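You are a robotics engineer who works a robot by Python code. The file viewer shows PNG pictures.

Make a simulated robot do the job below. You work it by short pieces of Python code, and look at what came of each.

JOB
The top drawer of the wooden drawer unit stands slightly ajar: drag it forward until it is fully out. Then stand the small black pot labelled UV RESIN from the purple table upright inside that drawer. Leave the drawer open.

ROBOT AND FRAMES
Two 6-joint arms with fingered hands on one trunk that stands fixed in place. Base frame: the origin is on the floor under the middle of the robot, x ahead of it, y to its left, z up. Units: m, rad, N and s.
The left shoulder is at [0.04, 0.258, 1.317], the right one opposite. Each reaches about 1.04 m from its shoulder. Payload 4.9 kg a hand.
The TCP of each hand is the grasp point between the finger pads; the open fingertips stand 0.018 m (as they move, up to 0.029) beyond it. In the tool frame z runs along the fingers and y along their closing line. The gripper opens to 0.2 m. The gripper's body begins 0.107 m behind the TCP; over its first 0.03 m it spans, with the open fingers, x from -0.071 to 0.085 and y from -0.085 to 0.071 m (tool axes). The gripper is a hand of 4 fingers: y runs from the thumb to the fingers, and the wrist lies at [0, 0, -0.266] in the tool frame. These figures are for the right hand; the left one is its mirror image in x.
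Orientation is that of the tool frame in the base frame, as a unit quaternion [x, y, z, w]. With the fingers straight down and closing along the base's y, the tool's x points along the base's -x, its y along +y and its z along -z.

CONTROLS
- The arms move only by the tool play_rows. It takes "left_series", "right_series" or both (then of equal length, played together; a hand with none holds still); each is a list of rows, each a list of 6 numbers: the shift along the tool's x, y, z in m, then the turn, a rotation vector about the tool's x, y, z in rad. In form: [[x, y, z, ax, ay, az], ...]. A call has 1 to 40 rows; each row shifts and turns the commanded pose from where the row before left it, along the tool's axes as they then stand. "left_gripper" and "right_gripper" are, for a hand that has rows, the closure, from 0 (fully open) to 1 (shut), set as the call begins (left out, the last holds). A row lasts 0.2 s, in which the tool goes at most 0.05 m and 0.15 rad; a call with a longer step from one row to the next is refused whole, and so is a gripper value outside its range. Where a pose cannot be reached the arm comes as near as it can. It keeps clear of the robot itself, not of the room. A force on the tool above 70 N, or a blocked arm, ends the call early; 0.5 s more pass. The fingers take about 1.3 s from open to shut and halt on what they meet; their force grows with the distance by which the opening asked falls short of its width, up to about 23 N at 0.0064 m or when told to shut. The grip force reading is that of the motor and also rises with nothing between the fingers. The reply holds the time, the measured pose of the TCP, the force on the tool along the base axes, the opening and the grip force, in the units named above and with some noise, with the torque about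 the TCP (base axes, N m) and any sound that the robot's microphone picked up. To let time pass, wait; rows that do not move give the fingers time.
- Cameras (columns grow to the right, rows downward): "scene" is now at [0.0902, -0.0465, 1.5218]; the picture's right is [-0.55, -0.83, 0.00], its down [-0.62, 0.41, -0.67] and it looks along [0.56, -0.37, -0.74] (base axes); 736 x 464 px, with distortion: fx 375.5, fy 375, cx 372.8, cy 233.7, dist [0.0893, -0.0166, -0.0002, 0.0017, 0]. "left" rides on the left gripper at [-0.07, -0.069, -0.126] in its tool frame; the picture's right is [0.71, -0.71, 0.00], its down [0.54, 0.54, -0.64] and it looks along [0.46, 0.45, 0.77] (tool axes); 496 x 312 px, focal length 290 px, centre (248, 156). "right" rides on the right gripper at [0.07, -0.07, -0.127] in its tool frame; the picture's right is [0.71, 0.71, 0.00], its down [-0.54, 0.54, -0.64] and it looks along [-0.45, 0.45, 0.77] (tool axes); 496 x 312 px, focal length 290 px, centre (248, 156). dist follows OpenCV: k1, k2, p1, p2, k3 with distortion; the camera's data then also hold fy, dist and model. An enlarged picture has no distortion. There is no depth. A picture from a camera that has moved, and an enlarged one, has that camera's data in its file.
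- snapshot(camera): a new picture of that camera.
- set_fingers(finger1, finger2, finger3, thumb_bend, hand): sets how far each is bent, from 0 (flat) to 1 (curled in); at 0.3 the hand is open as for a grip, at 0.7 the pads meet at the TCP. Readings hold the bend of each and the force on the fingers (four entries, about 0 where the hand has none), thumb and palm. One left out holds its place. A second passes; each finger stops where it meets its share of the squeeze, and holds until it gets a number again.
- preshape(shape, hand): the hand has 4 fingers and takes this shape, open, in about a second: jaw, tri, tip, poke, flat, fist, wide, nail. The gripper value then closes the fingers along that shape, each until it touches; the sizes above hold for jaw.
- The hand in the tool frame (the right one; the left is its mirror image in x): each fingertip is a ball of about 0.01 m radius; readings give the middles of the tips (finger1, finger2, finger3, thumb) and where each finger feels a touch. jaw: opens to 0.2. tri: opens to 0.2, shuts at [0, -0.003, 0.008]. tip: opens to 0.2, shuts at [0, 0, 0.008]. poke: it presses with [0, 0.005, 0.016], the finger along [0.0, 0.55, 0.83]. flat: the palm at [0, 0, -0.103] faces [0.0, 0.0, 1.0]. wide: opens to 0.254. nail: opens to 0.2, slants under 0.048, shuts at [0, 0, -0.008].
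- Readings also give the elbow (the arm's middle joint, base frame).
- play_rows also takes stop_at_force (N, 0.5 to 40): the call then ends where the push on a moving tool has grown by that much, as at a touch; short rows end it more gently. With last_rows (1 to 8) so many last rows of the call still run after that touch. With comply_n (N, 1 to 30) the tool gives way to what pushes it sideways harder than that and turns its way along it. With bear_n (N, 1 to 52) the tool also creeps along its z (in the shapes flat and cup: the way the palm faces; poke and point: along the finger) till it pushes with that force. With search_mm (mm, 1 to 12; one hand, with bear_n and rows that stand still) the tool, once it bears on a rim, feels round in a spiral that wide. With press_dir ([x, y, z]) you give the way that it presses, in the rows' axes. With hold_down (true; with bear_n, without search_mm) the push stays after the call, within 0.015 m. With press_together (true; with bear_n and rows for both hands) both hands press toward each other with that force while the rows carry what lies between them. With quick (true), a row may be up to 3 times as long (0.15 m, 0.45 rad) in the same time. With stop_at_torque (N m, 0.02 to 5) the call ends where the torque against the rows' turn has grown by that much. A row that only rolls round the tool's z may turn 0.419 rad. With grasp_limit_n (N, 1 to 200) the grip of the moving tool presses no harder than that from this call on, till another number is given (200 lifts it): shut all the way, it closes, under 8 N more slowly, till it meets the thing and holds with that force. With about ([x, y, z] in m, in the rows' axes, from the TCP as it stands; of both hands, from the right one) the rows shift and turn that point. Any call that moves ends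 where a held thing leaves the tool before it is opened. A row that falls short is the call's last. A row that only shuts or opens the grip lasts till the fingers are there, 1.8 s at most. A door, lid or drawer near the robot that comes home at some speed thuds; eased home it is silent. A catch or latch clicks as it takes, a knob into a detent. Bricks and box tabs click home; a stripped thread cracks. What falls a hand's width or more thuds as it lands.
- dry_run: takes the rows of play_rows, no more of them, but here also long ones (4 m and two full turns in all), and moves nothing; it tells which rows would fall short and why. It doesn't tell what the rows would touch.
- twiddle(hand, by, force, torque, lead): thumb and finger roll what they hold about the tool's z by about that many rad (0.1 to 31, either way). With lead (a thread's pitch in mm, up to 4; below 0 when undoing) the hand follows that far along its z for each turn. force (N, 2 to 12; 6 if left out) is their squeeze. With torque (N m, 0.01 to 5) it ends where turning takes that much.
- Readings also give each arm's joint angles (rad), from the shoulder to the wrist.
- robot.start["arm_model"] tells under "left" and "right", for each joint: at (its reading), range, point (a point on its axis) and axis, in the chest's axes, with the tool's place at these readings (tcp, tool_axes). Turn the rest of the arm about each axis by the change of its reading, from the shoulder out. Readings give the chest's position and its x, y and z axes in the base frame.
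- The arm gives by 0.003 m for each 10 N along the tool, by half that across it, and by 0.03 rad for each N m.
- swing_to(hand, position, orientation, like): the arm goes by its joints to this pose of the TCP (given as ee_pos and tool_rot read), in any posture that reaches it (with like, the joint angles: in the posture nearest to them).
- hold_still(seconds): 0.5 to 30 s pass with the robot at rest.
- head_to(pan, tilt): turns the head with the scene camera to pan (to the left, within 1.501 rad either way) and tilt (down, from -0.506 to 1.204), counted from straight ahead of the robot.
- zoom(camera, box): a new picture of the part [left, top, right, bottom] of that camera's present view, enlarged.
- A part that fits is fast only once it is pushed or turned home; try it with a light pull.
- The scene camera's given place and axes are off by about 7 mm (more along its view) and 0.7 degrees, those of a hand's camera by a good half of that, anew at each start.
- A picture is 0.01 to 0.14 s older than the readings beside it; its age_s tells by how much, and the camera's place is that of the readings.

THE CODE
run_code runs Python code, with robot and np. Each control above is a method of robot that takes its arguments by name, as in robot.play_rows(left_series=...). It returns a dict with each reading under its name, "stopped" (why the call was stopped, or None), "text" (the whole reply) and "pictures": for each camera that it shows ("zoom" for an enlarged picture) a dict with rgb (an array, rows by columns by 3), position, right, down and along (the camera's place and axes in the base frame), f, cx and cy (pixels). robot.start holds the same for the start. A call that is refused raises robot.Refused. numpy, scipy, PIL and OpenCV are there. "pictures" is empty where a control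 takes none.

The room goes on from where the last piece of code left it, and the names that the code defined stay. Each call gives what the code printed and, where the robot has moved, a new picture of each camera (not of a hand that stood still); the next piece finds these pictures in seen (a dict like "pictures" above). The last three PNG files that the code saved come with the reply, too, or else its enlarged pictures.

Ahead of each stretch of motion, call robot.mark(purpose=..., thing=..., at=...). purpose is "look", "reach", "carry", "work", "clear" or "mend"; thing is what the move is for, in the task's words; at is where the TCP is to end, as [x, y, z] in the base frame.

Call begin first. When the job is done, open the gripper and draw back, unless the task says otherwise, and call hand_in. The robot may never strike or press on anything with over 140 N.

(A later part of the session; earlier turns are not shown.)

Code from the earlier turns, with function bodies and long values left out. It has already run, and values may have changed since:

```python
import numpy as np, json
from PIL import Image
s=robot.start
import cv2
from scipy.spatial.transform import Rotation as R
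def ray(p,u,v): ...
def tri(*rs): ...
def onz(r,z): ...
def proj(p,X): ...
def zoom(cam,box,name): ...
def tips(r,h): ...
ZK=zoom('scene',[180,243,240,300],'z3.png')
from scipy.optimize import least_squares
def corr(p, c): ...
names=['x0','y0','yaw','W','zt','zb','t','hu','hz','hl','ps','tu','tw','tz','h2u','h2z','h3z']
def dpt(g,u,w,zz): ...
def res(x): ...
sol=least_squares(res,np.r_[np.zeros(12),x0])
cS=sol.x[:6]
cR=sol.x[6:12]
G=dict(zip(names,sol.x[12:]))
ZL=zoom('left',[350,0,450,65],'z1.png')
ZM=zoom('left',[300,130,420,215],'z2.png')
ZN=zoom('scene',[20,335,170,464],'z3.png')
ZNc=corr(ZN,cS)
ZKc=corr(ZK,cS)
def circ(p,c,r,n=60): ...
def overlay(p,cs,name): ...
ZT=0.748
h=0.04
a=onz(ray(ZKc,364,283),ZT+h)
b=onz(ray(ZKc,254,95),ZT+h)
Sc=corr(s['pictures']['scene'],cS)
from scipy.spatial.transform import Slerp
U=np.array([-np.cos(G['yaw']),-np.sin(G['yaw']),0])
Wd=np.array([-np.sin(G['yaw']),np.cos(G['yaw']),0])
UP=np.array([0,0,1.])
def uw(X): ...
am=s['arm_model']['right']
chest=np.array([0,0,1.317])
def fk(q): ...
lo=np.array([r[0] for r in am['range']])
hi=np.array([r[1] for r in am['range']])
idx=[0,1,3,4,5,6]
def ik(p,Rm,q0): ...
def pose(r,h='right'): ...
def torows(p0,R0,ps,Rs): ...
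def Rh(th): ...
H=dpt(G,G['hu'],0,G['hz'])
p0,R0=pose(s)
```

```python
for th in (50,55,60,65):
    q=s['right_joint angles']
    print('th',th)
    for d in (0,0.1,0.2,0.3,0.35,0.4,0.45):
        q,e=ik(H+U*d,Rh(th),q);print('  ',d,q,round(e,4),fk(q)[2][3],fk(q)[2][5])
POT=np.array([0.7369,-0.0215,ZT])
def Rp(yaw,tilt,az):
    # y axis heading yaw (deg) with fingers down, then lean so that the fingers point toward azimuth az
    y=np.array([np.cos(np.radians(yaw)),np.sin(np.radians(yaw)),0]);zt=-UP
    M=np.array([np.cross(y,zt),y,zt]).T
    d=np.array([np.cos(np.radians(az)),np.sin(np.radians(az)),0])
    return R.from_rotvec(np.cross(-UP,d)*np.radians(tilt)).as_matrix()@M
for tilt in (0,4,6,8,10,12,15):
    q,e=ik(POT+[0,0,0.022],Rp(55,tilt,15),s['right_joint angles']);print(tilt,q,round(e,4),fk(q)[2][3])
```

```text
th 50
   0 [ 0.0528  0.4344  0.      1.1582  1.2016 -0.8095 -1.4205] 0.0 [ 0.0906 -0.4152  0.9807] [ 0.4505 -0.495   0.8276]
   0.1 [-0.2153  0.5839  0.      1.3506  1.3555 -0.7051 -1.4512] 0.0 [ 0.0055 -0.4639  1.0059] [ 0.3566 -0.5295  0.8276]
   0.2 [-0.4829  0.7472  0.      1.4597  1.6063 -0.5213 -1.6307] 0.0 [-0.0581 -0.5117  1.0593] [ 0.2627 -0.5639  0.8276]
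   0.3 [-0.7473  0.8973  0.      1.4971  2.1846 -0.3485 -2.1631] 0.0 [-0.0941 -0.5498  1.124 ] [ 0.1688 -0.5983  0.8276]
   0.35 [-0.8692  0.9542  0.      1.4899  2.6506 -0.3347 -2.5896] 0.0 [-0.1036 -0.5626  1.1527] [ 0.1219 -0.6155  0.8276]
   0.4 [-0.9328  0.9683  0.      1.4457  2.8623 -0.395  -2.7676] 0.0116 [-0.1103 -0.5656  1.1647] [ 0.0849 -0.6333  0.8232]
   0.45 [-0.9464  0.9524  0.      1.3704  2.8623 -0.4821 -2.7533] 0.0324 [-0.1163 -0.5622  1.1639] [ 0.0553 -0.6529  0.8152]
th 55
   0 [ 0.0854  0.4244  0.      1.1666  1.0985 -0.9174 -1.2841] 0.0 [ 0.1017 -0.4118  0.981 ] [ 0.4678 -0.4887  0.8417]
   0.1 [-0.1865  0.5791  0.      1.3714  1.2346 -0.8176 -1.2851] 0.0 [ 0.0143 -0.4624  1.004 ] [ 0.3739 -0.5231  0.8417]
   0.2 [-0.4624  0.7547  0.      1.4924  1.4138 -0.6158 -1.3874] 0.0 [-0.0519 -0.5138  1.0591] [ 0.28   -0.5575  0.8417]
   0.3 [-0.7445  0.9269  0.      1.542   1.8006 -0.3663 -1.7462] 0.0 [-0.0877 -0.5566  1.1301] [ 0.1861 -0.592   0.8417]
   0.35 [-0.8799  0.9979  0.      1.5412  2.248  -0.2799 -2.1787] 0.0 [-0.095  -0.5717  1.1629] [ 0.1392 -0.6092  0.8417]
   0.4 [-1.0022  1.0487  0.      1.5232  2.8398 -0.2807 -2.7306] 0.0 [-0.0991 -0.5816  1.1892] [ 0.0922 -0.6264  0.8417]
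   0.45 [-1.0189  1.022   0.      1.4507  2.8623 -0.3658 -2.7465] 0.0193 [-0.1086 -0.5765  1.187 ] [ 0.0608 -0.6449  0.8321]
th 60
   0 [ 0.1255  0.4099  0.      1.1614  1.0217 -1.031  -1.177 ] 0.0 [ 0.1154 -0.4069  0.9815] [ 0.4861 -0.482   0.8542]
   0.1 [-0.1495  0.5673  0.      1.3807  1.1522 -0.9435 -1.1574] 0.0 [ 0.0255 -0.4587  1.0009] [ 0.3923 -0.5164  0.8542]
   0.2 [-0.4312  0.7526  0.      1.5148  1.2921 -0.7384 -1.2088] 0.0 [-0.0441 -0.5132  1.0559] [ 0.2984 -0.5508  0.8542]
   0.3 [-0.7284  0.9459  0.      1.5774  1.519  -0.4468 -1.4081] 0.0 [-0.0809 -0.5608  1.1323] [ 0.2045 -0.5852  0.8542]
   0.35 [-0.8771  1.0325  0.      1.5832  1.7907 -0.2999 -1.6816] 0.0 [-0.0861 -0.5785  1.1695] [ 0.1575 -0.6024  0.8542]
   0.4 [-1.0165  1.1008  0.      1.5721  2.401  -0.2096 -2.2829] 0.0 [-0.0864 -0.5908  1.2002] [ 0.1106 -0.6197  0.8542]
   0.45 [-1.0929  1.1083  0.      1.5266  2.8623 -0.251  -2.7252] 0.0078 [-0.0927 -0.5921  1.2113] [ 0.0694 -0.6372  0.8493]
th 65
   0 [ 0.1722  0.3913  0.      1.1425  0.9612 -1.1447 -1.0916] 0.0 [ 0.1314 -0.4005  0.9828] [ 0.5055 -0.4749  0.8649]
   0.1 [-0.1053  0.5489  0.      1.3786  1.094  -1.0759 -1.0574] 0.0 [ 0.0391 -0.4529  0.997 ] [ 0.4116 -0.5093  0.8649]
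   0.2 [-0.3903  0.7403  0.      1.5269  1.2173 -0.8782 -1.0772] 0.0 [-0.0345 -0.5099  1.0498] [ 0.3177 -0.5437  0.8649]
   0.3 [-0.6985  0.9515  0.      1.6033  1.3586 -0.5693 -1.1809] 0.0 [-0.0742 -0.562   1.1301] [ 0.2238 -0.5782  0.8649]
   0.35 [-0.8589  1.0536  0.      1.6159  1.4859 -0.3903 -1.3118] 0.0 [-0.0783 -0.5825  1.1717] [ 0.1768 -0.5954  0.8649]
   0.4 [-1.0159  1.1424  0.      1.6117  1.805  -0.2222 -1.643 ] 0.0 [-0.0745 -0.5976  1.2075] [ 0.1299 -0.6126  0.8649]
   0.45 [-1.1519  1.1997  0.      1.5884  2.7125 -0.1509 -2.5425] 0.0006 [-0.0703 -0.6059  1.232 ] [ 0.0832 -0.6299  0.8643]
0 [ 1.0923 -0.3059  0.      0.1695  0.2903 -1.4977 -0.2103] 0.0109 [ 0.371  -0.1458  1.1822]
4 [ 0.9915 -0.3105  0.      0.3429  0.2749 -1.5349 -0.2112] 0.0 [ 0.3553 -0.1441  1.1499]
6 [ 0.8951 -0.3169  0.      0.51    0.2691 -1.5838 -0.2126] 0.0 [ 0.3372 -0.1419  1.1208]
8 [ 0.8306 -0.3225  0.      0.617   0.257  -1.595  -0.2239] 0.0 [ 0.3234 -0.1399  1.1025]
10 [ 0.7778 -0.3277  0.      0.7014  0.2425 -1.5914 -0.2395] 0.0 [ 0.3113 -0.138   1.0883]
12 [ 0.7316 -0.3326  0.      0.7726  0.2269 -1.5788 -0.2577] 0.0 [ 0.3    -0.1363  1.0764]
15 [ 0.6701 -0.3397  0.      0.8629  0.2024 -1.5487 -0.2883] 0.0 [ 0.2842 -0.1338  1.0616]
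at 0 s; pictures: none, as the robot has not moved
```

```python
def ease(n):
    t=np.arange(1,n+1)/n;return 3*t**2-2*t**3
def bez(P,t):
    P=[np.array(p,float) for p in P]
    while len(P)>1: P=[a*(1-t)+b*t for a,b in zip(P[:-1],P[1:])]
    return P[0]
def path(P,R0,R1,n,rot_end=1.0,rot_start=0.0):
    ts=np.linspace(0,1,400);pts=np.array([bez(P,t) for t in ts]);L=np.r_[0,np.cumsum(np.linalg.norm(np.diff(pts,axis=0),axis=1))]
    e=ease(n);ps=[bez(P,np.interp(a*L[-1],L,ts)) for a in e]
    tt=np.clip((np.arange(1,n+1)/n-rot_start)/(rot_end-rot_start),0,1);tt=3*tt**2-2*tt**3
    sl=Slerp([0,1],R.from_matrix([R0,R1]));return ps,[sl(a).as_matrix() for a in tt]
def chk(rows):
    a=np.array(rows);print('rows',len(a),'max step',np.linalg.norm(a[:,:3],axis=1).max().round(4),np.linalg.norm(a[:,3:],axis=1).max().round(4))
def show(r,h='right'):
    for k in ('time','stopped',h+'_ee_pos',h+'_tool_rot',h+'_ft_force',h+'_torque',h+'_opening',h+'_grip_force',h+'_finger forces',h+'_fingertips',h+'_joint angles'): print(k,r.get(k))
RH=Rh(55);zt=RH[:,2]
pre=H-0.07*zt
ps,Rs=path([p0,p0+[0,0.02,-0.1],pre-0.08*zt,pre],R0,RH,14,0.9)
rows=torows(p0,R0,ps,Rs);chk(rows)
d=robot.dry_run(right_series=rows);print(d['text'])
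if 'would fall short' not in d['text']:
    robot.mark(purpose='reach',thing='top drawer handle',at=[float(a) for a in pre])
    r=robot.play_rows(right_series=rows,right_gripper=0.73);print(r['text']);print(pre)
```

```text
rows 14 max step 0.038 0.0733
every row is in reach
right fingertips at the last pose, as now bent (base frame): [[0.493, -0.398, 0.63], [0.611, -0.354, 0.719], [0.664, -0.499, 0.719], [0.545, -0.543, 0.63]]
time: 3.3
left_ee_pos: [0.7362, 0.2578, 0.8947]
left_tool_rot: [0.001, 1.0, 0.001, 0.0]
left_ft_force: [-0.5, -0.2, 0.1]
left_torque: [0.0, -0.04, -0.03]
left_opening: 0.2
left_grip_force: 0.1
left_shape: jaw
left_bend: [0.3, 0.3, 0.3, 0.3]
left_finger forces: [0.0, 0.0, 0.0, 0.0, 0.0, 0.0]
left_fingertips: [[-0.1101, -0.0001, 0.0084], [-0.0003, 0.1096, 0.0084], [0.1096, -0.0003, 0.0077], [0.0002, -0.1101, 0.0079]]
left_joint angles: [0.852, 0.0, 0.0, 0.962, 0.827, -2.281, 2.398]
left_elbow: [0.3436, 0.2577, 1.0959]
right_ee_pos: [0.5734, -0.4497, 0.681]
right_tool_rot: [0.202, 0.932, 0.163, 0.253]
right_ft_force: [0.7, -0.5, 0.1]
right_torque: [0.03, -0.04, 0.03]
right_opening: 0.0539
right_grip_force: 0.1
right_shape: jaw
right_bend: [0.6, 0.6, 0.6, 0.59]
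right_finger forces: [0.0, 0.1, 0.1, 0.0, 0.0, 0.0]
right_fingertips: [[0.0364, 0.0006, 0.0078], [0.0001, 0.0362, 0.0076], [-0.0356, 0.0001, 0.0078], [0.0008, -0.0366, 0.008]]
right_joint angles: [-0.079, 0.565, 0.0, 1.44, 1.159, -0.979, -1.105]
right_elbow: [0.0476, -0.4612, 0.9999]
right joints allow a turn about the tool's z of: [4.014, -1.92]
chest position: [-0.0008, -0.0005, 1.3164]
chest axes: [[1.0, 0.0, 0.0001], [0.0, 1.0, 0.0], [-0.0001, 0.0, 1.0]]
head pan, tilt: [-0.585, 0.838]
[ 0.5732 -0.45    0.6814]
at 3 s; pictures: scene, right
```

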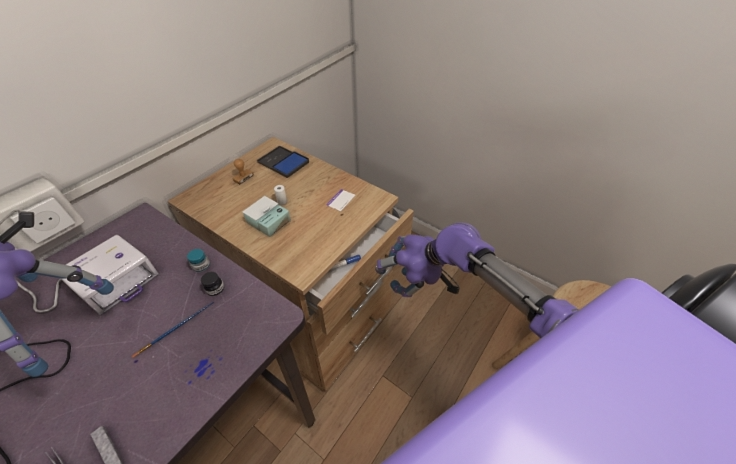

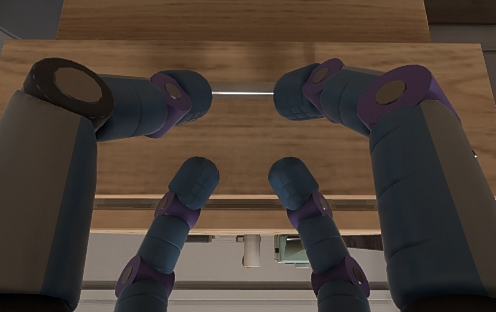

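```python
r1=r;P1=seen['right']
ZP=zoom('right',[180,50,310,130],'z1.png');ZQ=zoom('scene',[345,225,445,315],'z2.png')
def lines(p,segs,name):
    im=p['rgb'].copy()
    for a,b,col in segs:
        pts=np.array([proj(p,a+(b-a)*t) for t in np.linspace(0,1,12)])
        cv2.polylines(im,[np.round(pts*8).astype(np.int32)],False,col,1,cv2.LINE_AA,3)
    Image.fromarray(im).save(name)
def dsegs(g,d=0):
    f=lambda u,w,zz:dpt(g,u+d,w,zz)
    return [(f(g['hu'],-g['hl'],g['hz']),f(g['hu'],g['hl'],g['hz']),(255,255,0)),(f(0,-g['W'],g['zt']),f(0,g['W'],g['zt']),(0,255,0)),(f(0,-g['W'],g['zb']),f(0,g['W'],g['zb']),(0,255,0)),(f(0,g['W'],g['zt']),f(0,g['W'],g['zb']),(0,255,0)),(f(0,-g['W'],g['zt']),f(0,-g['W'],g['zb']),(0,255,0)),(dpt(g,g['tu'],-g['tw'],g['tz']),dpt(g,g['tu'],g['tw'],g['tz']),(0,255,255))]
lines(corr(ZP,cR),dsegs(G),'z1.png')
ZR=robot.zoom(camera='right',box=[0,0,496,312])['pictures']['zoom']
big=dict(P1);big['rgb']=cv2.resize(P1['rgb'],None,fx=2,fy=2,interpolation=cv2.INTER_CUBIC);big['f']*=2;big['cx']=big['cx']*2;big['cy']=big['cy']*2
lines(corr(big,cR),dsegs(G),'z3.png')
print({k:v for k,v in ZP.items() if k!='rgb'})
```

```text
{'position': array([ 0.4299, -0.5032,  0.7276]), 'right': array([-0.3486,  0.9372, -0.0006]), 'down': array([0.2405, 0.0902, 0.9664]), 'along': array([ 0.9058,  0.3368, -0.2568]), 'f': 1108.0, 'cx': 259.4, 'cy': 407.8, 'age_s': 0.046}
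at 3 s; pictures: z2.png, z1.png, z3.png
```

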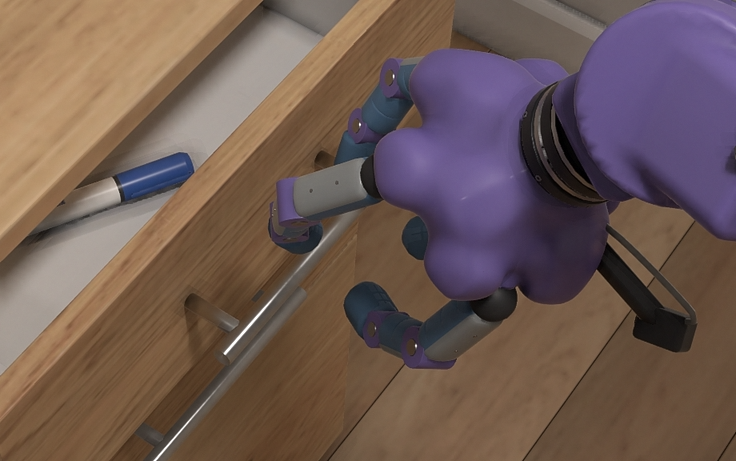

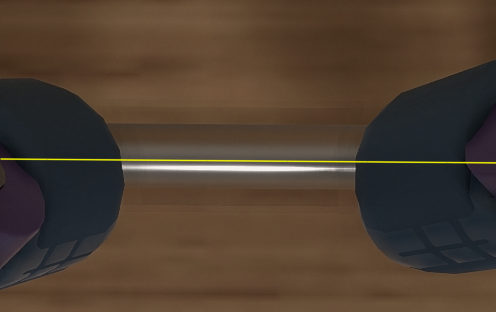

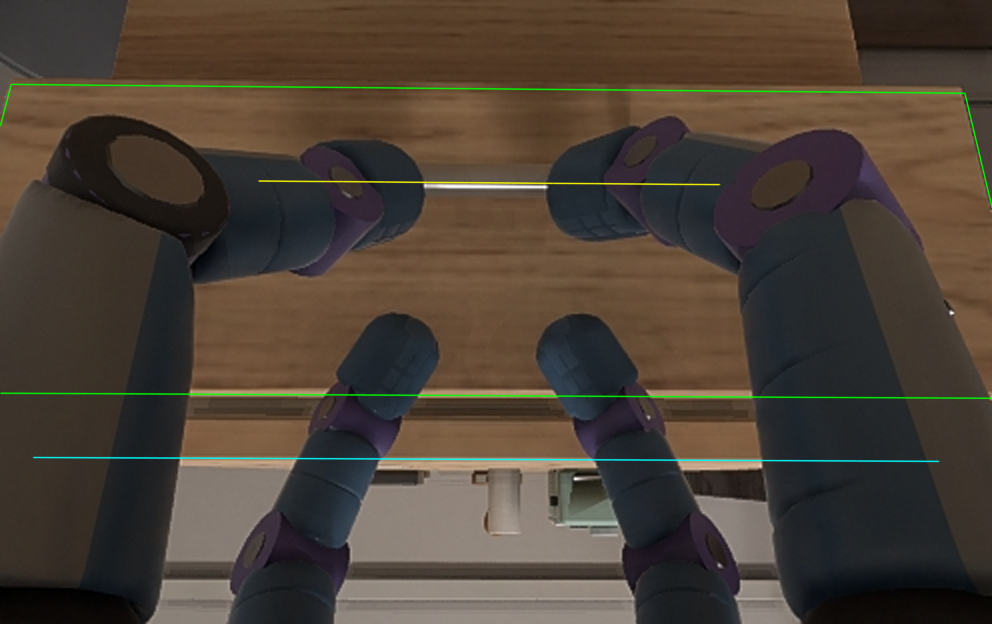

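```python
ZS=zoom('right',[0,20,80,70],'z1.png');ZU=zoom('right',[416,20,496,70],'z2.png');ZV=zoom('right',[180,180,320,270],'z3.png')
```

```text
at 3 s; pictures: z1.png, z2.png, z3.png
```

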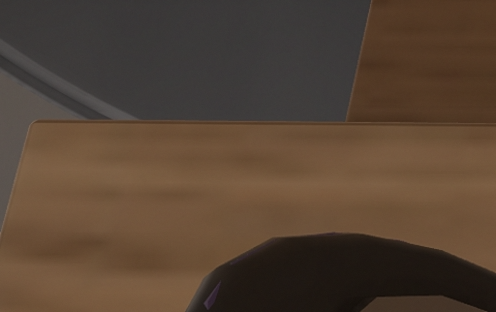

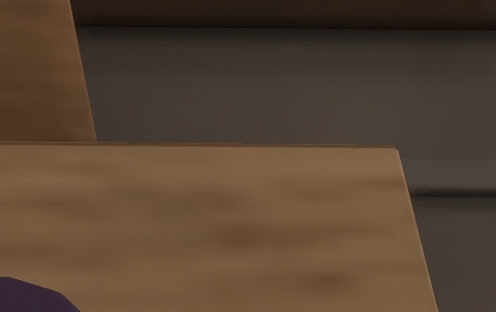

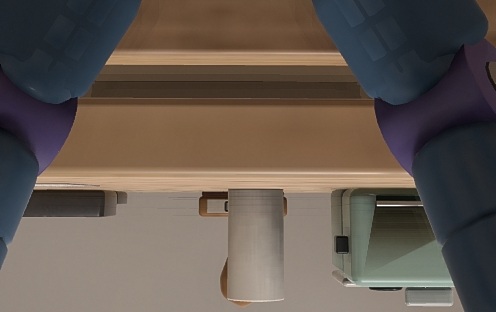

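```python
obs2=[('r',ZS,(32,121),lambda g:dpt(g,0,-g['W'],g['zb'])),('r',ZU,(398,148),lambda g:dpt(g,0,g['W'],g['zb']))]
lobs=[(ZP,157,lambda g:dpt(g,g['hu'],0,g['hz'])),(ZV,53,lambda g:dpt(g,0,0,g['zt'])),(ZV,174,lambda g:dpt(g,g['tu'],0,g['tz']))]
def res2(x):
    g=dict(zip(names,x[12:]));r_=list(res(x))
    for cam,p,uv,fn in obs2: r_+=list((proj(corr(p,x[6:12]),fn(g))-uv)/p['f']/0.003)
    for p,v,fn in lobs: r_.append((proj(corr(p,x[6:12]),fn(g))[1]-v)/p['f']/0.003)
    return np.array(r_)
sol2=least_squares(res2,sol.x)
cS=sol2.x[:6];cR=sol2.x[6:12];G=dict(zip(names,sol2.x[12:]))
sd=np.sqrt(np.diag(np.linalg.inv(sol2.jac.T@sol2.jac)))
print(cS,cR);print({k:(float(round(v,4)),float(round(e,4))) for (k,v),e in zip(G.items(),sd[12:])});print(np.round(sol2.fun[-19:],1))
Hn=dpt(G,G['hu'],0,G['hz']);print('handle',Hn,H,RH.T@(Hn-H))
```

```text
[ 0.0011  0.0026 -0.0015  0.0064  0.005   0.0042] [ 0.0019 -0.002   0.0023  0.0056  0.0014 -0.003 ]
{'x0': (0.647, 0.0014), 'y0': (-0.4238, 0.0014), 'yaw': (0.3493, 0.0022), 'W': (0.218, 0.0006), 'zt': (0.6952, 0.0013), 'zb': (0.5544, 0.0015), 't': (0.0166, 0.0006), 'hu': (0.0374, 0.0006), 'hz': (0.6228, 0.0015), 'hl': (0.0841, 0.0004), 'ps': (0.0643, 0.0005), 'tu': (-0.0597, 0.0008), 'tw': (0.2188, 0.0007), 'tz': (0.7201, 0.0013), 'h2u': (-0.0228, 0.0012), 'h2z': (0.4429, 0.0028), 'h3z': (0.1899, 0.0038)}
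[ 0.3  0.6 -0.2  0.8  0.6  0.5  0.8 -0.8  0.9  1.2  0.3 -0.7  0.1  0.6
  0.8  0.2 -0.5  0.5 -0.8]
handle [ 0.6119 -0.4366  0.6228] [ 0.6109 -0.4362  0.6241] [-0.0005 -0.0006  0.0015]
at 3 s; pictures: none, as the robot has not moved
```

```python
U=np.array([-np.cos(G['yaw']),-np.sin(G['yaw']),0]);Wd=np.array([-np.sin(G['yaw']),np.cos(G['yaw']),0])
H=Hn;RH=Rh(55);zt=RH[:,2]
pc,Rc=pose(r1)
tgt=H-0.003*zt+0.001*U
ps,Rs=path([pc,tgt],Rc,RH,6)
rows=torows(pc,Rc,ps,Rs);chk(rows)
robot.mark(purpose='reach',thing='top drawer handle',at=[float(a) for a in H])
r=robot.play_rows(right_series=rows,right_gripper=0.77);show(r);print(tgt)
Image.fromarray(r['pictures']['right']['rgb']).save('z1.png')
if r['stopped'] is None and np.linalg.norm(r['right_ft_force'])<4 and max(r['right_finger forces'])<2:
    st=[float(a) for a in RH.T@(0.004*zt-0.001*U)/3]+[0,0,0]
    r=robot.play_rows(right_series=[st]*3+[[0]*6]*2,right_gripper=1.0);show(r);print(r['text'][-900:])
```

```text
rows 6 max step 0.0162 0.0022
time 4.9
stopped None
right_ee_pos [0.6095, -0.4375, 0.6247]
right_tool_rot [0.207, 0.931, 0.162, 0.254]
right_ft_force [-1.2, 0.0, 0.2]
right_torque [0.0, 0.0, 0.06]
right_opening 0.0468
right_grip_force 0.0
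right_finger forces [0.0, 0.0, 0.1, 0.0, 0.1, 0.0]
right_fingertips [[0.0325, -0.0005, 0.0084], [-0.0006, 0.032, 0.0084], [-0.0326, -0.0002, 0.0075], [-0.0003, -0.0335, 0.0082]]
right_joint angles [0.08, 0.428, 0.0, 1.173, 1.101, -0.916, -1.278]
[ 0.6093 -0.4375  0.6253]
Traceback (most recent call last):
  File "code15", line 10, in <module>
    Image.fromarray(r['pictures']['right']['rgb']).save('z1.png')
                    ~~~~~~~~~~~~~^^^^^^^^^
KeyError: 'right'
at 5 s; pictures: scene, right
```

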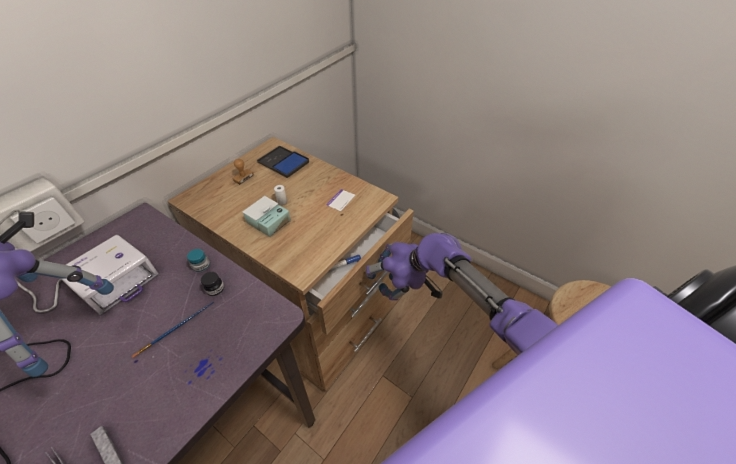

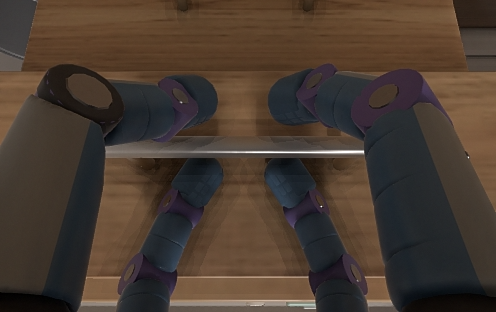

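```python
st=[float(a) for a in RH.T@(0.004*zt-0.001*U)/3]+[0,0,0]
r=robot.play_rows(right_series=[st]*3+[[0]*6]*2,right_gripper=1.0);print(r['text'][r['text'].find('right_ee_pos'):])
```

```text
right_ee_pos: [0.6123, -0.4371, 0.6211]
right_tool_rot: [0.207, 0.931, 0.162, 0.254]
right_ft_force: [-1.2, 0.4, -1.2]
right_mean force: [-0.21, -0.39, -0.3]
right_torque: [-0.02, 0.0, -0.02]
right_opening: 0.0122
right_grip_force: 0.0
right_shape: jaw
right_bend: [0.67, 0.68, 0.68, 0.67]
right_finger forces: [1.0, 0.2, 0.2, 0.0, 0.2, 0.0]
right_fingertips: [[0.0158, -0.0006, 0.0091], [0.0002, 0.0146, 0.0083], [-0.0145, 0.0003, 0.0077], [0.0004, -0.0197, 0.0087]]
right_touch: [[0.0137, 0.0056, 0.0007], -, -, -]
right_joint angles: [0.094, 0.421, 0.0, 1.154, 1.096, -0.911, -1.29]
right_elbow: [0.1027, -0.41, 0.9828]
right joints allow a turn about the tool's z of: [4.189, -1.745]
chest position: [-0.0007, -0.0005, 1.3164]
chest axes: [[1.0, 0.0, 0.0], [0.0, 1.0, 0.0], [0.0, 0.0, 1.0]]
head pan, tilt: [-0.585, 0.838]
at 6 s; pictures: scene, right
```

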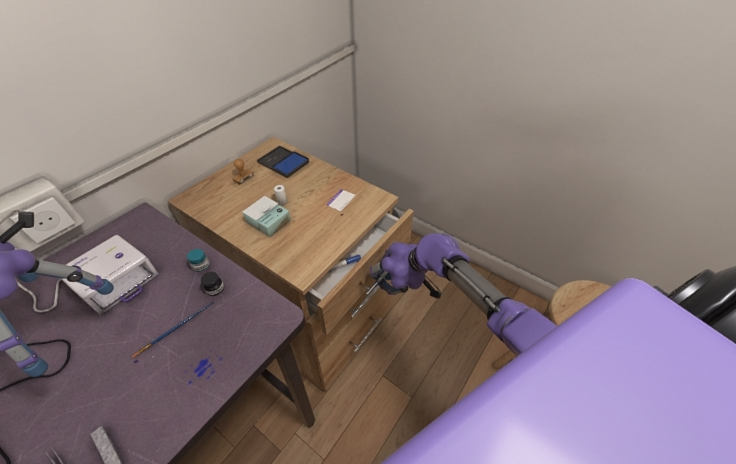

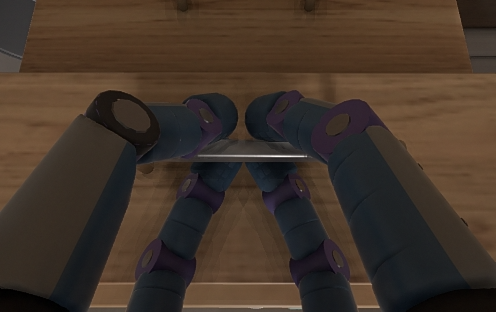

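```python
r=robot.snapshot(camera='right');print(r['text'][r['text'].find('right_ee_pos'):] if 'right_ee_pos' in r['text'] else r['text'])
```

```text
taken
at 6 s; pictures: none, as the robot has not moved
```

```python
pc,Rc=pose(r if 'right_ee_pos' in r else {'right_ee_pos':[0.6123,-0.4371,0.6211],'right_tool_rot':[0.207,0.931,0.162,0.254]})
pg=pc.copy()
robot.mark(purpose='work',thing='top drawer',at=[float(a) for a in pc+0.16*U])
e=np.diff(np.r_[0,ease(11)])*0.16
rows=[[float(a) for a in RH.T@(U*d_)]+[0,0,0] for d_ in e];chk(rows)
r=robot.play_rows(right_series=rows,comply_n=8);print(r['stopped']);print(r['text'][r['text'].find('right_ee_pos'):]);print(uw(r['right_ee_pos'])-uw(pg))
```

```text
rows 11 max step 0.0218 0.0
None
right_ee_pos: [0.463, -0.4896, 0.6182]
right_tool_rot: [0.211, 0.93, 0.16, 0.253]
right_ft_force: [4.0, 0.0, -8.3]
right_torque: [0.04, -0.03, -0.06]
right_opening: 0.0108
right_grip_force: 22.9
right_shape: jaw
right_bend: [0.71, 0.71, 0.71, 0.67]
right_finger forces: [0.0, 0.0, 0.0, 0.1, 24.8, 0.0]
right_fingertips: [[0.0084, -0.0014, 0.0063], [0.0019, 0.0081, 0.0054], [-0.0079, -0.0019, 0.0059], [-0.0012, -0.0115, 0.0044]]
right_touch: [-, -, -, [-0.0017, -0.0089, 0.0015]]
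right_joint angles: [-0.337, 0.663, 0.0, 1.435, 1.312, -0.707, -1.325]
right_elbow: [-0.0252, -0.4875, 1.0305]
right joints allow a turn about the tool's z of: [4.189, -1.571]
chest position: [-0.0003, -0.0009, 1.3164]
chest axes: [[1.0, 0.0, -0.0003], [0.0, 1.0, 0.0003], [0.0003, -0.0003, 1.0]]
head pan, tilt: [-0.585, 0.838]
[ 0.1583  0.0018 -0.0029]
at 9 s; pictures: scene, right
```

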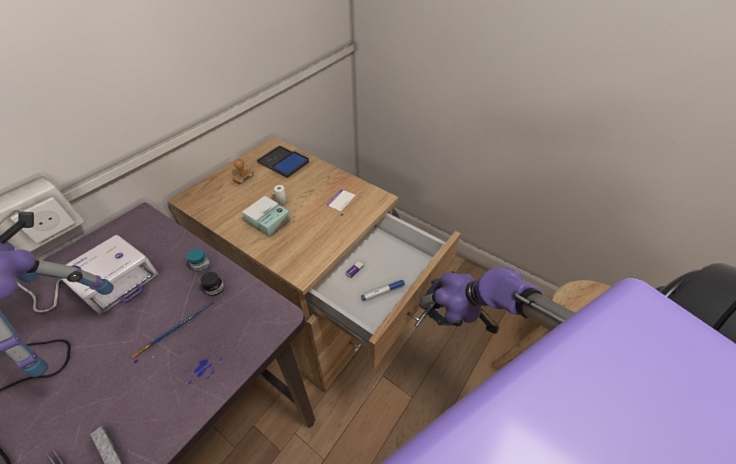

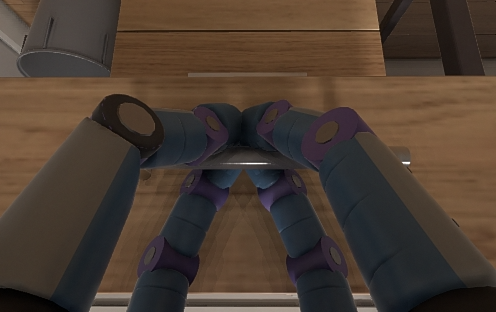

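```python
r2=r
ZW=zoom('scene',[290,200,480,380],'z1.png');lines(corr(ZW,cS),dsegs(G,0.158),'z1.png')
ZX=zoom('scene',[295,280,395,375],'z2.png')
ZY=zoom('right',[170,90,320,200],'z3.png')
```

```text
at 9 s; pictures: z1.png, z2.png, z3.png
```

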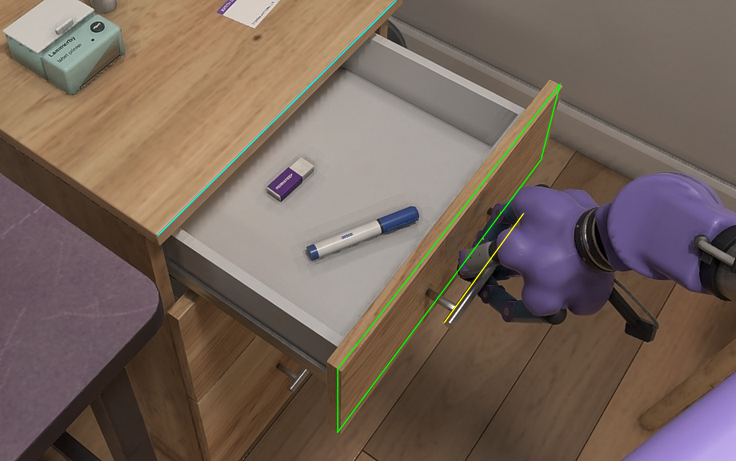

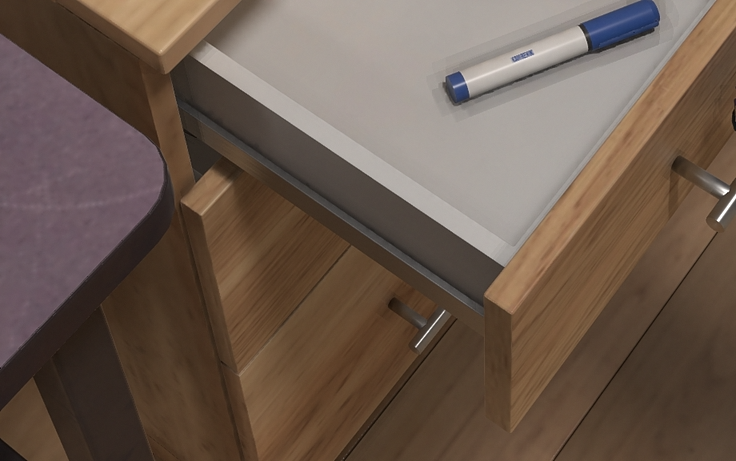

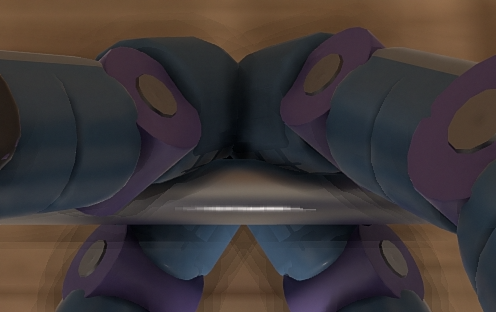

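```python
pc,Rc=pose(r2)
rows=[[float(a) for a in Rc.T@(U*0.01)]+[0,0,0]]*23
print(robot.dry_run(right_series=rows)['text'][:300])
robot.mark(purpose='work',thing='top drawer',at=[float(a) for a in pc+0.2*U])
r=robot.play_rows(right_series=rows,comply_n=8,stop_at_force=12);print(r['stopped']);print(r['text'][:200]);print(r['text'][r['text'].find('right_ee_pos'):]);print(uw(r['right_ee_pos'])-uw(pg))
```

```text
every row is in reach
right fingertips at the last pose, as now bent (base frame): [[0.244, -0.567, 0.613], [0.251, -0.562, 0.62], [0.256, -0.575, 0.619], [0.246, -0.58, 0.613]]
None
time: 18.6
left_ee_pos: [0.7364, 0.2577, 0.8945]
left_tool_rot: [0.001, 1.0, 0.001, -0.001]
left_ft_force: [-0.4, -0.1, 0.4]
left_torque: [0.02, 0.02, -0.02]
left_opening: 0.2
left_grip_force: 0.1
lef
right_ee_pos: [0.2467, -0.57, 0.6189]
right_tool_rot: [0.214, 0.927, 0.165, 0.259]
right_ft_force: [3.0, 2.7, -6.2]
right_torque: [0.05, 0.01, -0.06]
right_opening: 0.0097
right_grip_force: 23.0
right_shape: jaw
right_bend: [0.71, 0.71, 0.71, 0.67]
right_finger forces: [0.1, 0.0, 0.0, 0.1, 24.5, 0.0]
right_fingertips: [[0.0082, -0.0025, 0.0059], [0.002, 0.0074, 0.0077], [-0.0075, -0.001, 0.007], [0.0004, -0.0128, 0.0056]]
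right_touch: [-, -, -, [-0.0008, -0.0099, 0.0018]]
right_joint angles: [-0.949, 1.004, 0.0, 1.506, 2.684, -0.291, -2.594]
right_elbow: [-0.1036, -0.5712, 1.1731]
right joints allow a turn about the tool's z of: [5.585, -0.349]
chest position: [-0.0005, -0.0008, 1.3164]
chest axes: [[1.0, -0.0001, -0.0002], [0.0001, 1.0, 0.0002], [0.0002, -0.0002, 1.0]]
head pan, tilt: [-0.585, 0.838]
[ 0.389   0.0002 -0.0022]
at 19 s; pictures: scene, right
```

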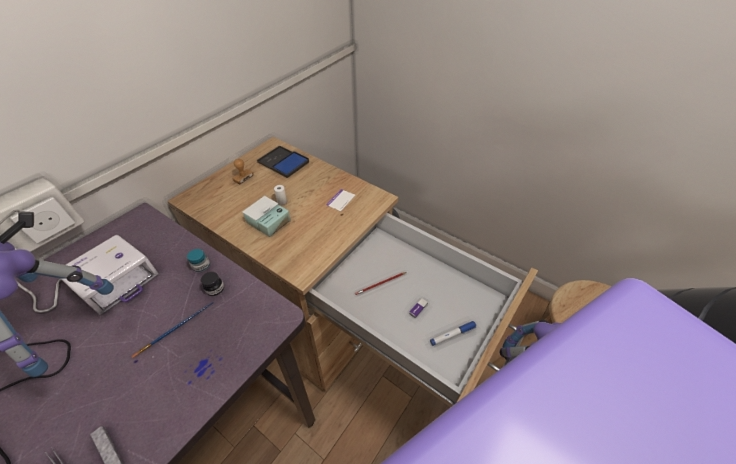

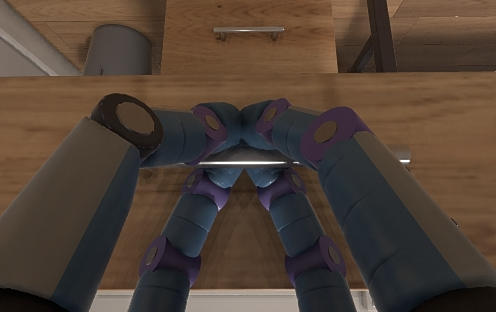

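```python
r3=r
ZW=zoom('scene',[290,200,560,420],'z1.png');lines(corr(ZW,cS),dsegs(G,0.389),'z1.png')
ZX=zoom('scene',[295,200,425,320],'z2.png')
pc,Rc=pose(r3)
bar=pc.copy()
for dth in (0,5,8,10,12,15):
  for yaw in (-10,0,10):
    q=r3['right_joint angles'];out=[]
    Rn=R.from_rotvec(UP*np.radians(yaw)).as_matrix()@R.from_rotvec(Wd*np.radians(dth)).as_matrix()@Rc
    for d_ in (0.02,0.04,0.06,0.08,0.10):
        q,e=ik(pc+U*d_,Rn,q);out.append((round(float(e),3),round(float(q[0]),2),round(float(q[4]),2),round(float(q[5]),2)))
    print(dth,yaw,round(np.degrees(np.arcsin(-Rn[2,2])),1),out)
```

```text
0 -10 54.2 [(0.009, -0.99, 2.86, -0.14), (0.017, -1.0, 2.86, -0.17), (0.026, -1.01, 2.86, -0.2), (0.034, -1.02, 2.86, -0.24), (0.041, -1.03, 2.86, -0.27)]
0 0 54.2 [(0.001, -0.99, 2.86, -0.31), (0.009, -1.0, 2.86, -0.34), (0.017, -1.0, 2.86, -0.38), (0.025, -1.0, 2.86, -0.41), (0.032, -1.01, 2.86, -0.45)]
0 10 54.2 [(0.0, -0.94, 2.73, -0.48), (0.0, -0.98, 2.85, -0.5), (0.007, -0.99, 2.86, -0.53), (0.014, -0.99, 2.86, -0.57), (0.021, -0.99, 2.86, -0.61)]
5 -10 59.2 [(0.0, -1.04, 2.26, -0.07), (0.003, -1.07, 2.86, -0.08), (0.011, -1.08, 2.86, -0.11), (0.019, -1.08, 2.86, -0.14), (0.026, -1.09, 2.86, -0.18)]
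5 0 59.2 [(0.0, -1.01, 2.51, -0.22), (0.0, -1.06, 2.78, -0.23), (0.005, -1.07, 2.86, -0.26), (0.012, -1.08, 2.86, -0.3), (0.019, -1.08, 2.86, -0.33)]
5 10 59.2 [(0.0, -0.97, 2.49, -0.39), (0.0, -1.02, 2.66, -0.39), (0.0, -1.06, 2.81, -0.4), (0.004, -1.07, 2.86, -0.43), (0.011, -1.07, 2.86, -0.47)]
8 -10 62.2 [(0.0, -1.04, 1.42, -0.1), (0.0, -1.09, 2.03, -0.05), (0.003, -1.12, 2.86, -0.06), (0.011, -1.12, 2.86, -0.09), (0.018, -1.13, 2.86, -0.12)]
8 0 62.2 [(0.0, -1.01, 2.15, -0.21), (0.0, -1.07, 2.48, -0.19), (0.0, -1.11, 2.81, -0.2), (0.006, -1.12, 2.86, -0.23), (0.012, -1.13, 2.86, -0.26)]
8 10 62.2 [(0.0, -0.98, 2.29, -0.36), (0.0, -1.03, 2.48, -0.34), (0.0, -1.07, 2.67, -0.34), (0.0, -1.12, 2.84, -0.36), (0.005, -1.12, 2.86, -0.39)]
10 -10 64.2 [(0.0, -1.03, 1.22, -0.14), (0.0, -1.09, 1.38, -0.08), (0.0, -1.14, 2.36, -0.03), (0.006, -1.15, 2.86, -0.06), (0.013, -1.15, 2.86, -0.1)]
10 0 64.2 [(0.0, -1.01, 1.91, -0.22), (0.0, -1.07, 2.21, -0.18), (0.0, -1.12, 2.59, -0.17), (0.002, -1.15, 2.86, -0.19), (0.008, -1.15, 2.86, -0.22)]
10 10 64.2 [(0.0, -0.98, 2.14, -0.35), (0.0, -1.03, 2.33, -0.32), (0.0, -1.08, 2.54, -0.31), (0.0, -1.13, 2.75, -0.31), (0.002, -1.15, 2.86, -0.34)]
12 -10 66.2 [(0.0, -1.03, 1.13, -0.19), (0.0, -1.09, 1.16, -0.12), (0.0, -1.14, 1.31, -0.05), (0.005, -1.15, 2.15, -0.05), (0.012, -1.15, 2.62, -0.09)]
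12 0 66.2 [(0.0, -1.01, 1.71, -0.24), (0.0, -1.07, 1.94, -0.19), (0.0, -1.12, 2.29, -0.15), (0.003, -1.15, 2.61, -0.16), (0.009, -1.15, 2.72, -0.2)]
12 10 66.2 [(0.0, -0.98, 1.99, -0.35), (0.0, -1.04, 2.17, -0.31), (0.0, -1.09, 2.39, -0.29), (0.0, -1.14, 2.62, -0.28), (0.004, -1.15, 2.73, -0.31)]
15 -10 69.2 [(0.0, -1.01, 1.09, -0.28), (0.0, -1.08, 1.08, -0.2), (0.0, -1.14, 1.05, -0.12), (0.005, -1.15, 1.3, -0.1), (0.012, -1.15, 1.74, -0.1)]
15 0 69.2 [(0.0, -1.0, 1.49, -0.3), (0.0, -1.06, 1.61, -0.23), (0.0, -1.12, 1.83, -0.17), (0.003, -1.15, 2.12, -0.15), (0.01, -1.15, 2.32, -0.18)]
15 10 69.2 [(0.0, -0.97, 1.77, -0.38), (0.0, -1.03, 1.91, -0.32), (0.0, -1.09, 2.11, -0.27), (0.0, -1.15, 2.36, -0.24), (0.006, -1.15, 2.47, -0.27)]
at 19 s; pictures: z1.png, z2.png
```

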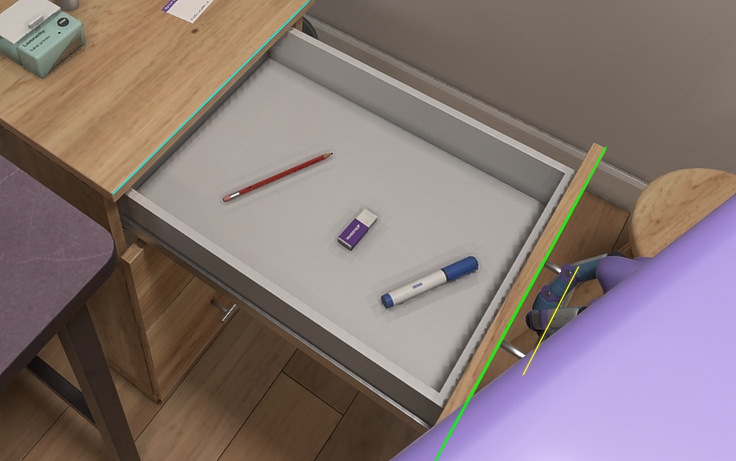

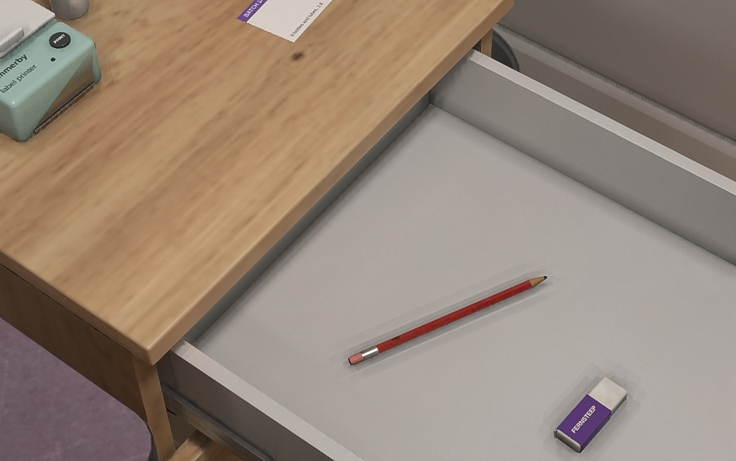

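```python
ZXc=corr(ZX,cS)
for zf in (0.57,0.58,0.59): print(uw(onz(ray(ZXc,431,103),zf)))
n=13;ps=[];Rs=[];q=r3['right_joint angles']
for i in range(1,n+1):
    a=i/n
    Rn=R.from_rotvec(UP*np.radians(5*a)).as_matrix()@R.from_rotvec(Wd*np.radians(9*a)).as_matrix()@Rc
    b0=pc-0.005*Rc[:,2]
    ps.append(b0+U*0.065*a+0.005*Rn[:,2]);Rs.append(Rn)
    q,e=ik(ps[-1],Rn,q)
print(q,e)
rows=torows(pc,Rc,ps,Rs);chk(rows)
d=robot.dry_run(right_series=rows);print(d['text'][:300])
if 'would fall short' not in d['text']:
    robot.mark(purpose='work',thing='top drawer',at=[float(a) for a in ps[-1]])
    r=robot.play_rows(right_series=rows,comply_n=8,stop_at_force=12);print(r['stopped']);print(r['text'][:100]);print(r['text'][r['text'].find('right_ee_pos'):]);print(uw(r['right_ee_pos'])-uw(pg))
```

```text
[-0.1222 -0.1882  0.57  ]
[-0.1168 -0.1804  0.58  ]
[-0.1113 -0.1727  0.59  ]
[-1.1098  1.1469  0.      1.5335  2.7161 -0.256  -2.6036] 1.4595782206326935e-08
rows 13 max step 0.0051 0.0138
every row is in reach
right fingertips at the last pose, as now bent (base frame): [[0.179, -0.591, 0.611], [0.189, -0.584, 0.616], [0.195, -0.596, 0.616], [0.184, -0.604, 0.612]]
stopped in row 5 (right hand): the force on the tool changed by as much as was asked; the commanded pose now lies on the row's line, as far along as the tool got
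time: 20.0
left_ee_pos: [0.7379, 0.2552, 0.8933]
left_tool_rot: [0.002, 1.0, 0.001, 0.0]
left_ft_for
right_ee_pos: [0.2339, -0.5744, 0.6187]
right_tool_rot: [0.207, 0.934, 0.159, 0.242]
right_ft_force: [3.1, 1.1, 0.5]
right_torque: [-0.04, -0.01, 0.0]
right_opening: 0.0077
right_grip_force: 22.9
right_shape: jaw
right_bend: [0.7, 0.7, 0.7, 0.67]
right_finger forces: [8.9, 0.0, 0.0, 0.1, 0.1, 0.0]
right_fingertips: [[0.0087, -0.0013, 0.0082], [0.0008, 0.0109, 0.008], [-0.0098, 0.0001, 0.008], [0.0002, -0.0151, 0.0072]]
right_touch: [[0.0074, 0.0012, 0.0045], -, -, -]
right_joint angles: [-0.981, 1.035, 0.0, 1.511, 2.672, -0.288, -2.573]
right_elbow: [-0.101, -0.581, 1.18]
right joints allow a turn about the tool's z of: [5.585, -0.349]
chest position: [-0.0003, -0.0008, 1.3164]
chest axes: [[1.0, -0.0008, -0.0003], [0.0008, 1.0, 0.0002], [0.0003, -0.0002, 1.0]]
head pan, tilt: [-0.585, 0.838]
stopped in row 5 (right hand): the force on the tool changed by as much as was asked; the commanded pose now lies on the row's line, as far along as the tool got
[ 0.4025  0.0005 -0.0024]
at 20 s; pictures: scene, right
```

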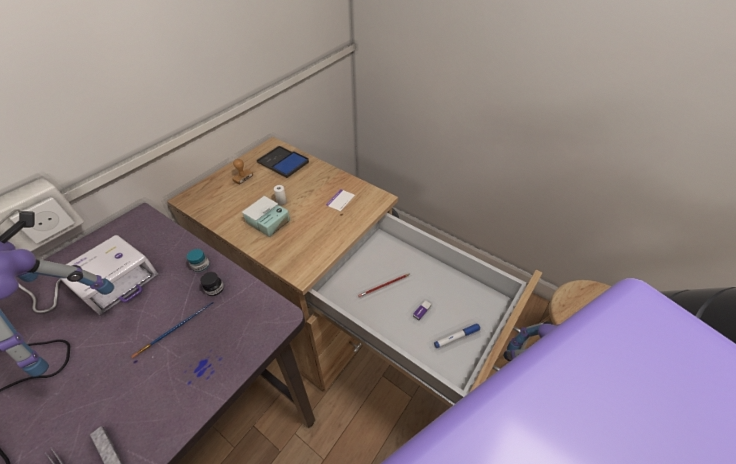

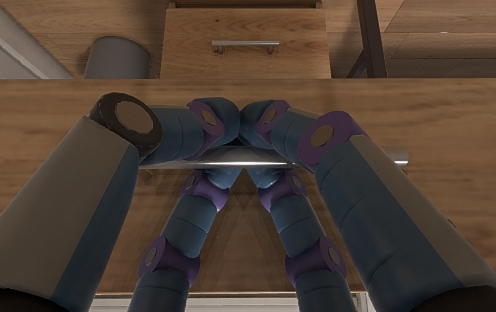

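```python
r4=r
Za=zoom('scene',[480,250,560,330],'z1.png')
pc,Rc=pose(r4)
rows=[[float(a) for a in Rc.T@(U*0.003)]+[0,0,0]]*5
print(robot.dry_run(right_series=rows)['text'][:100])
robot.mark(purpose='work',thing='top drawer',at=[float(a) for a in pc+0.005*U])
r=robot.play_rows(right_series=rows,stop_at_force=12);print(r['stopped']);print(r['text'][r['text'].find('right_ee_pos'):]);print(uw(r['right_ee_pos'])-uw(pg), np.array(r['right_ft_force'])@U)
Zb=zoom('scene',[480,250,560,330],'z2.png')
```

```text
every row is in reach
right fingertips at the last pose, as now bent (base frame): [[0.216, -0.575, 
stopped in row 3 (right hand): the force on the tool changed by as much as was asked; the commanded pose now lies on the row's line, as far along as the tool got
right_ee_pos: [0.2357, -0.5747, 0.6172]
right_tool_rot: [0.205, 0.934, 0.16, 0.244]
right_ft_force: [4.5, 1.3, -1.7]
right_torque: [0.03, 0.04, 0.02]
right_opening: 0.0094
right_grip_force: 23.2
right_shape: jaw
right_bend: [0.71, 0.71, 0.71, 0.67]
right_finger forces: [0.0, 0.0, 0.0, 0.0, 0.0, 0.0]
right_fingertips: [[0.0078, -0.001, 0.0055], [0.0007, 0.0092, 0.0071], [-0.0078, -0.0013, 0.0061], [0.0001, -0.0136, 0.005]]
right_joint angles: [-0.972, 1.025, 0.0, 1.506, 2.658, -0.297, -2.564]
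right_elbow: [-0.1042, -0.579, 1.179]
right joints allow a turn about the tool's z of: [5.585, -0.349]
chest position: [-0.0005, -0.0007, 1.3164]
chest axes: [[1.0, -0.0001, -0.0002], [0.0001, 1.0, 0.0001], [0.0002, -0.0001, 1.0]]
head pan, tilt: [-0.585, 0.838]
stopped in row 3 (right hand): the force on the tool changed by as much as was asked; the commanded pose now lies on the row's line, as far along as the tool got
[ 0.401  -0.0004 -0.0039] -4.673168531170116
at 21 s; pictures: scene, z1.png, z2.png
```

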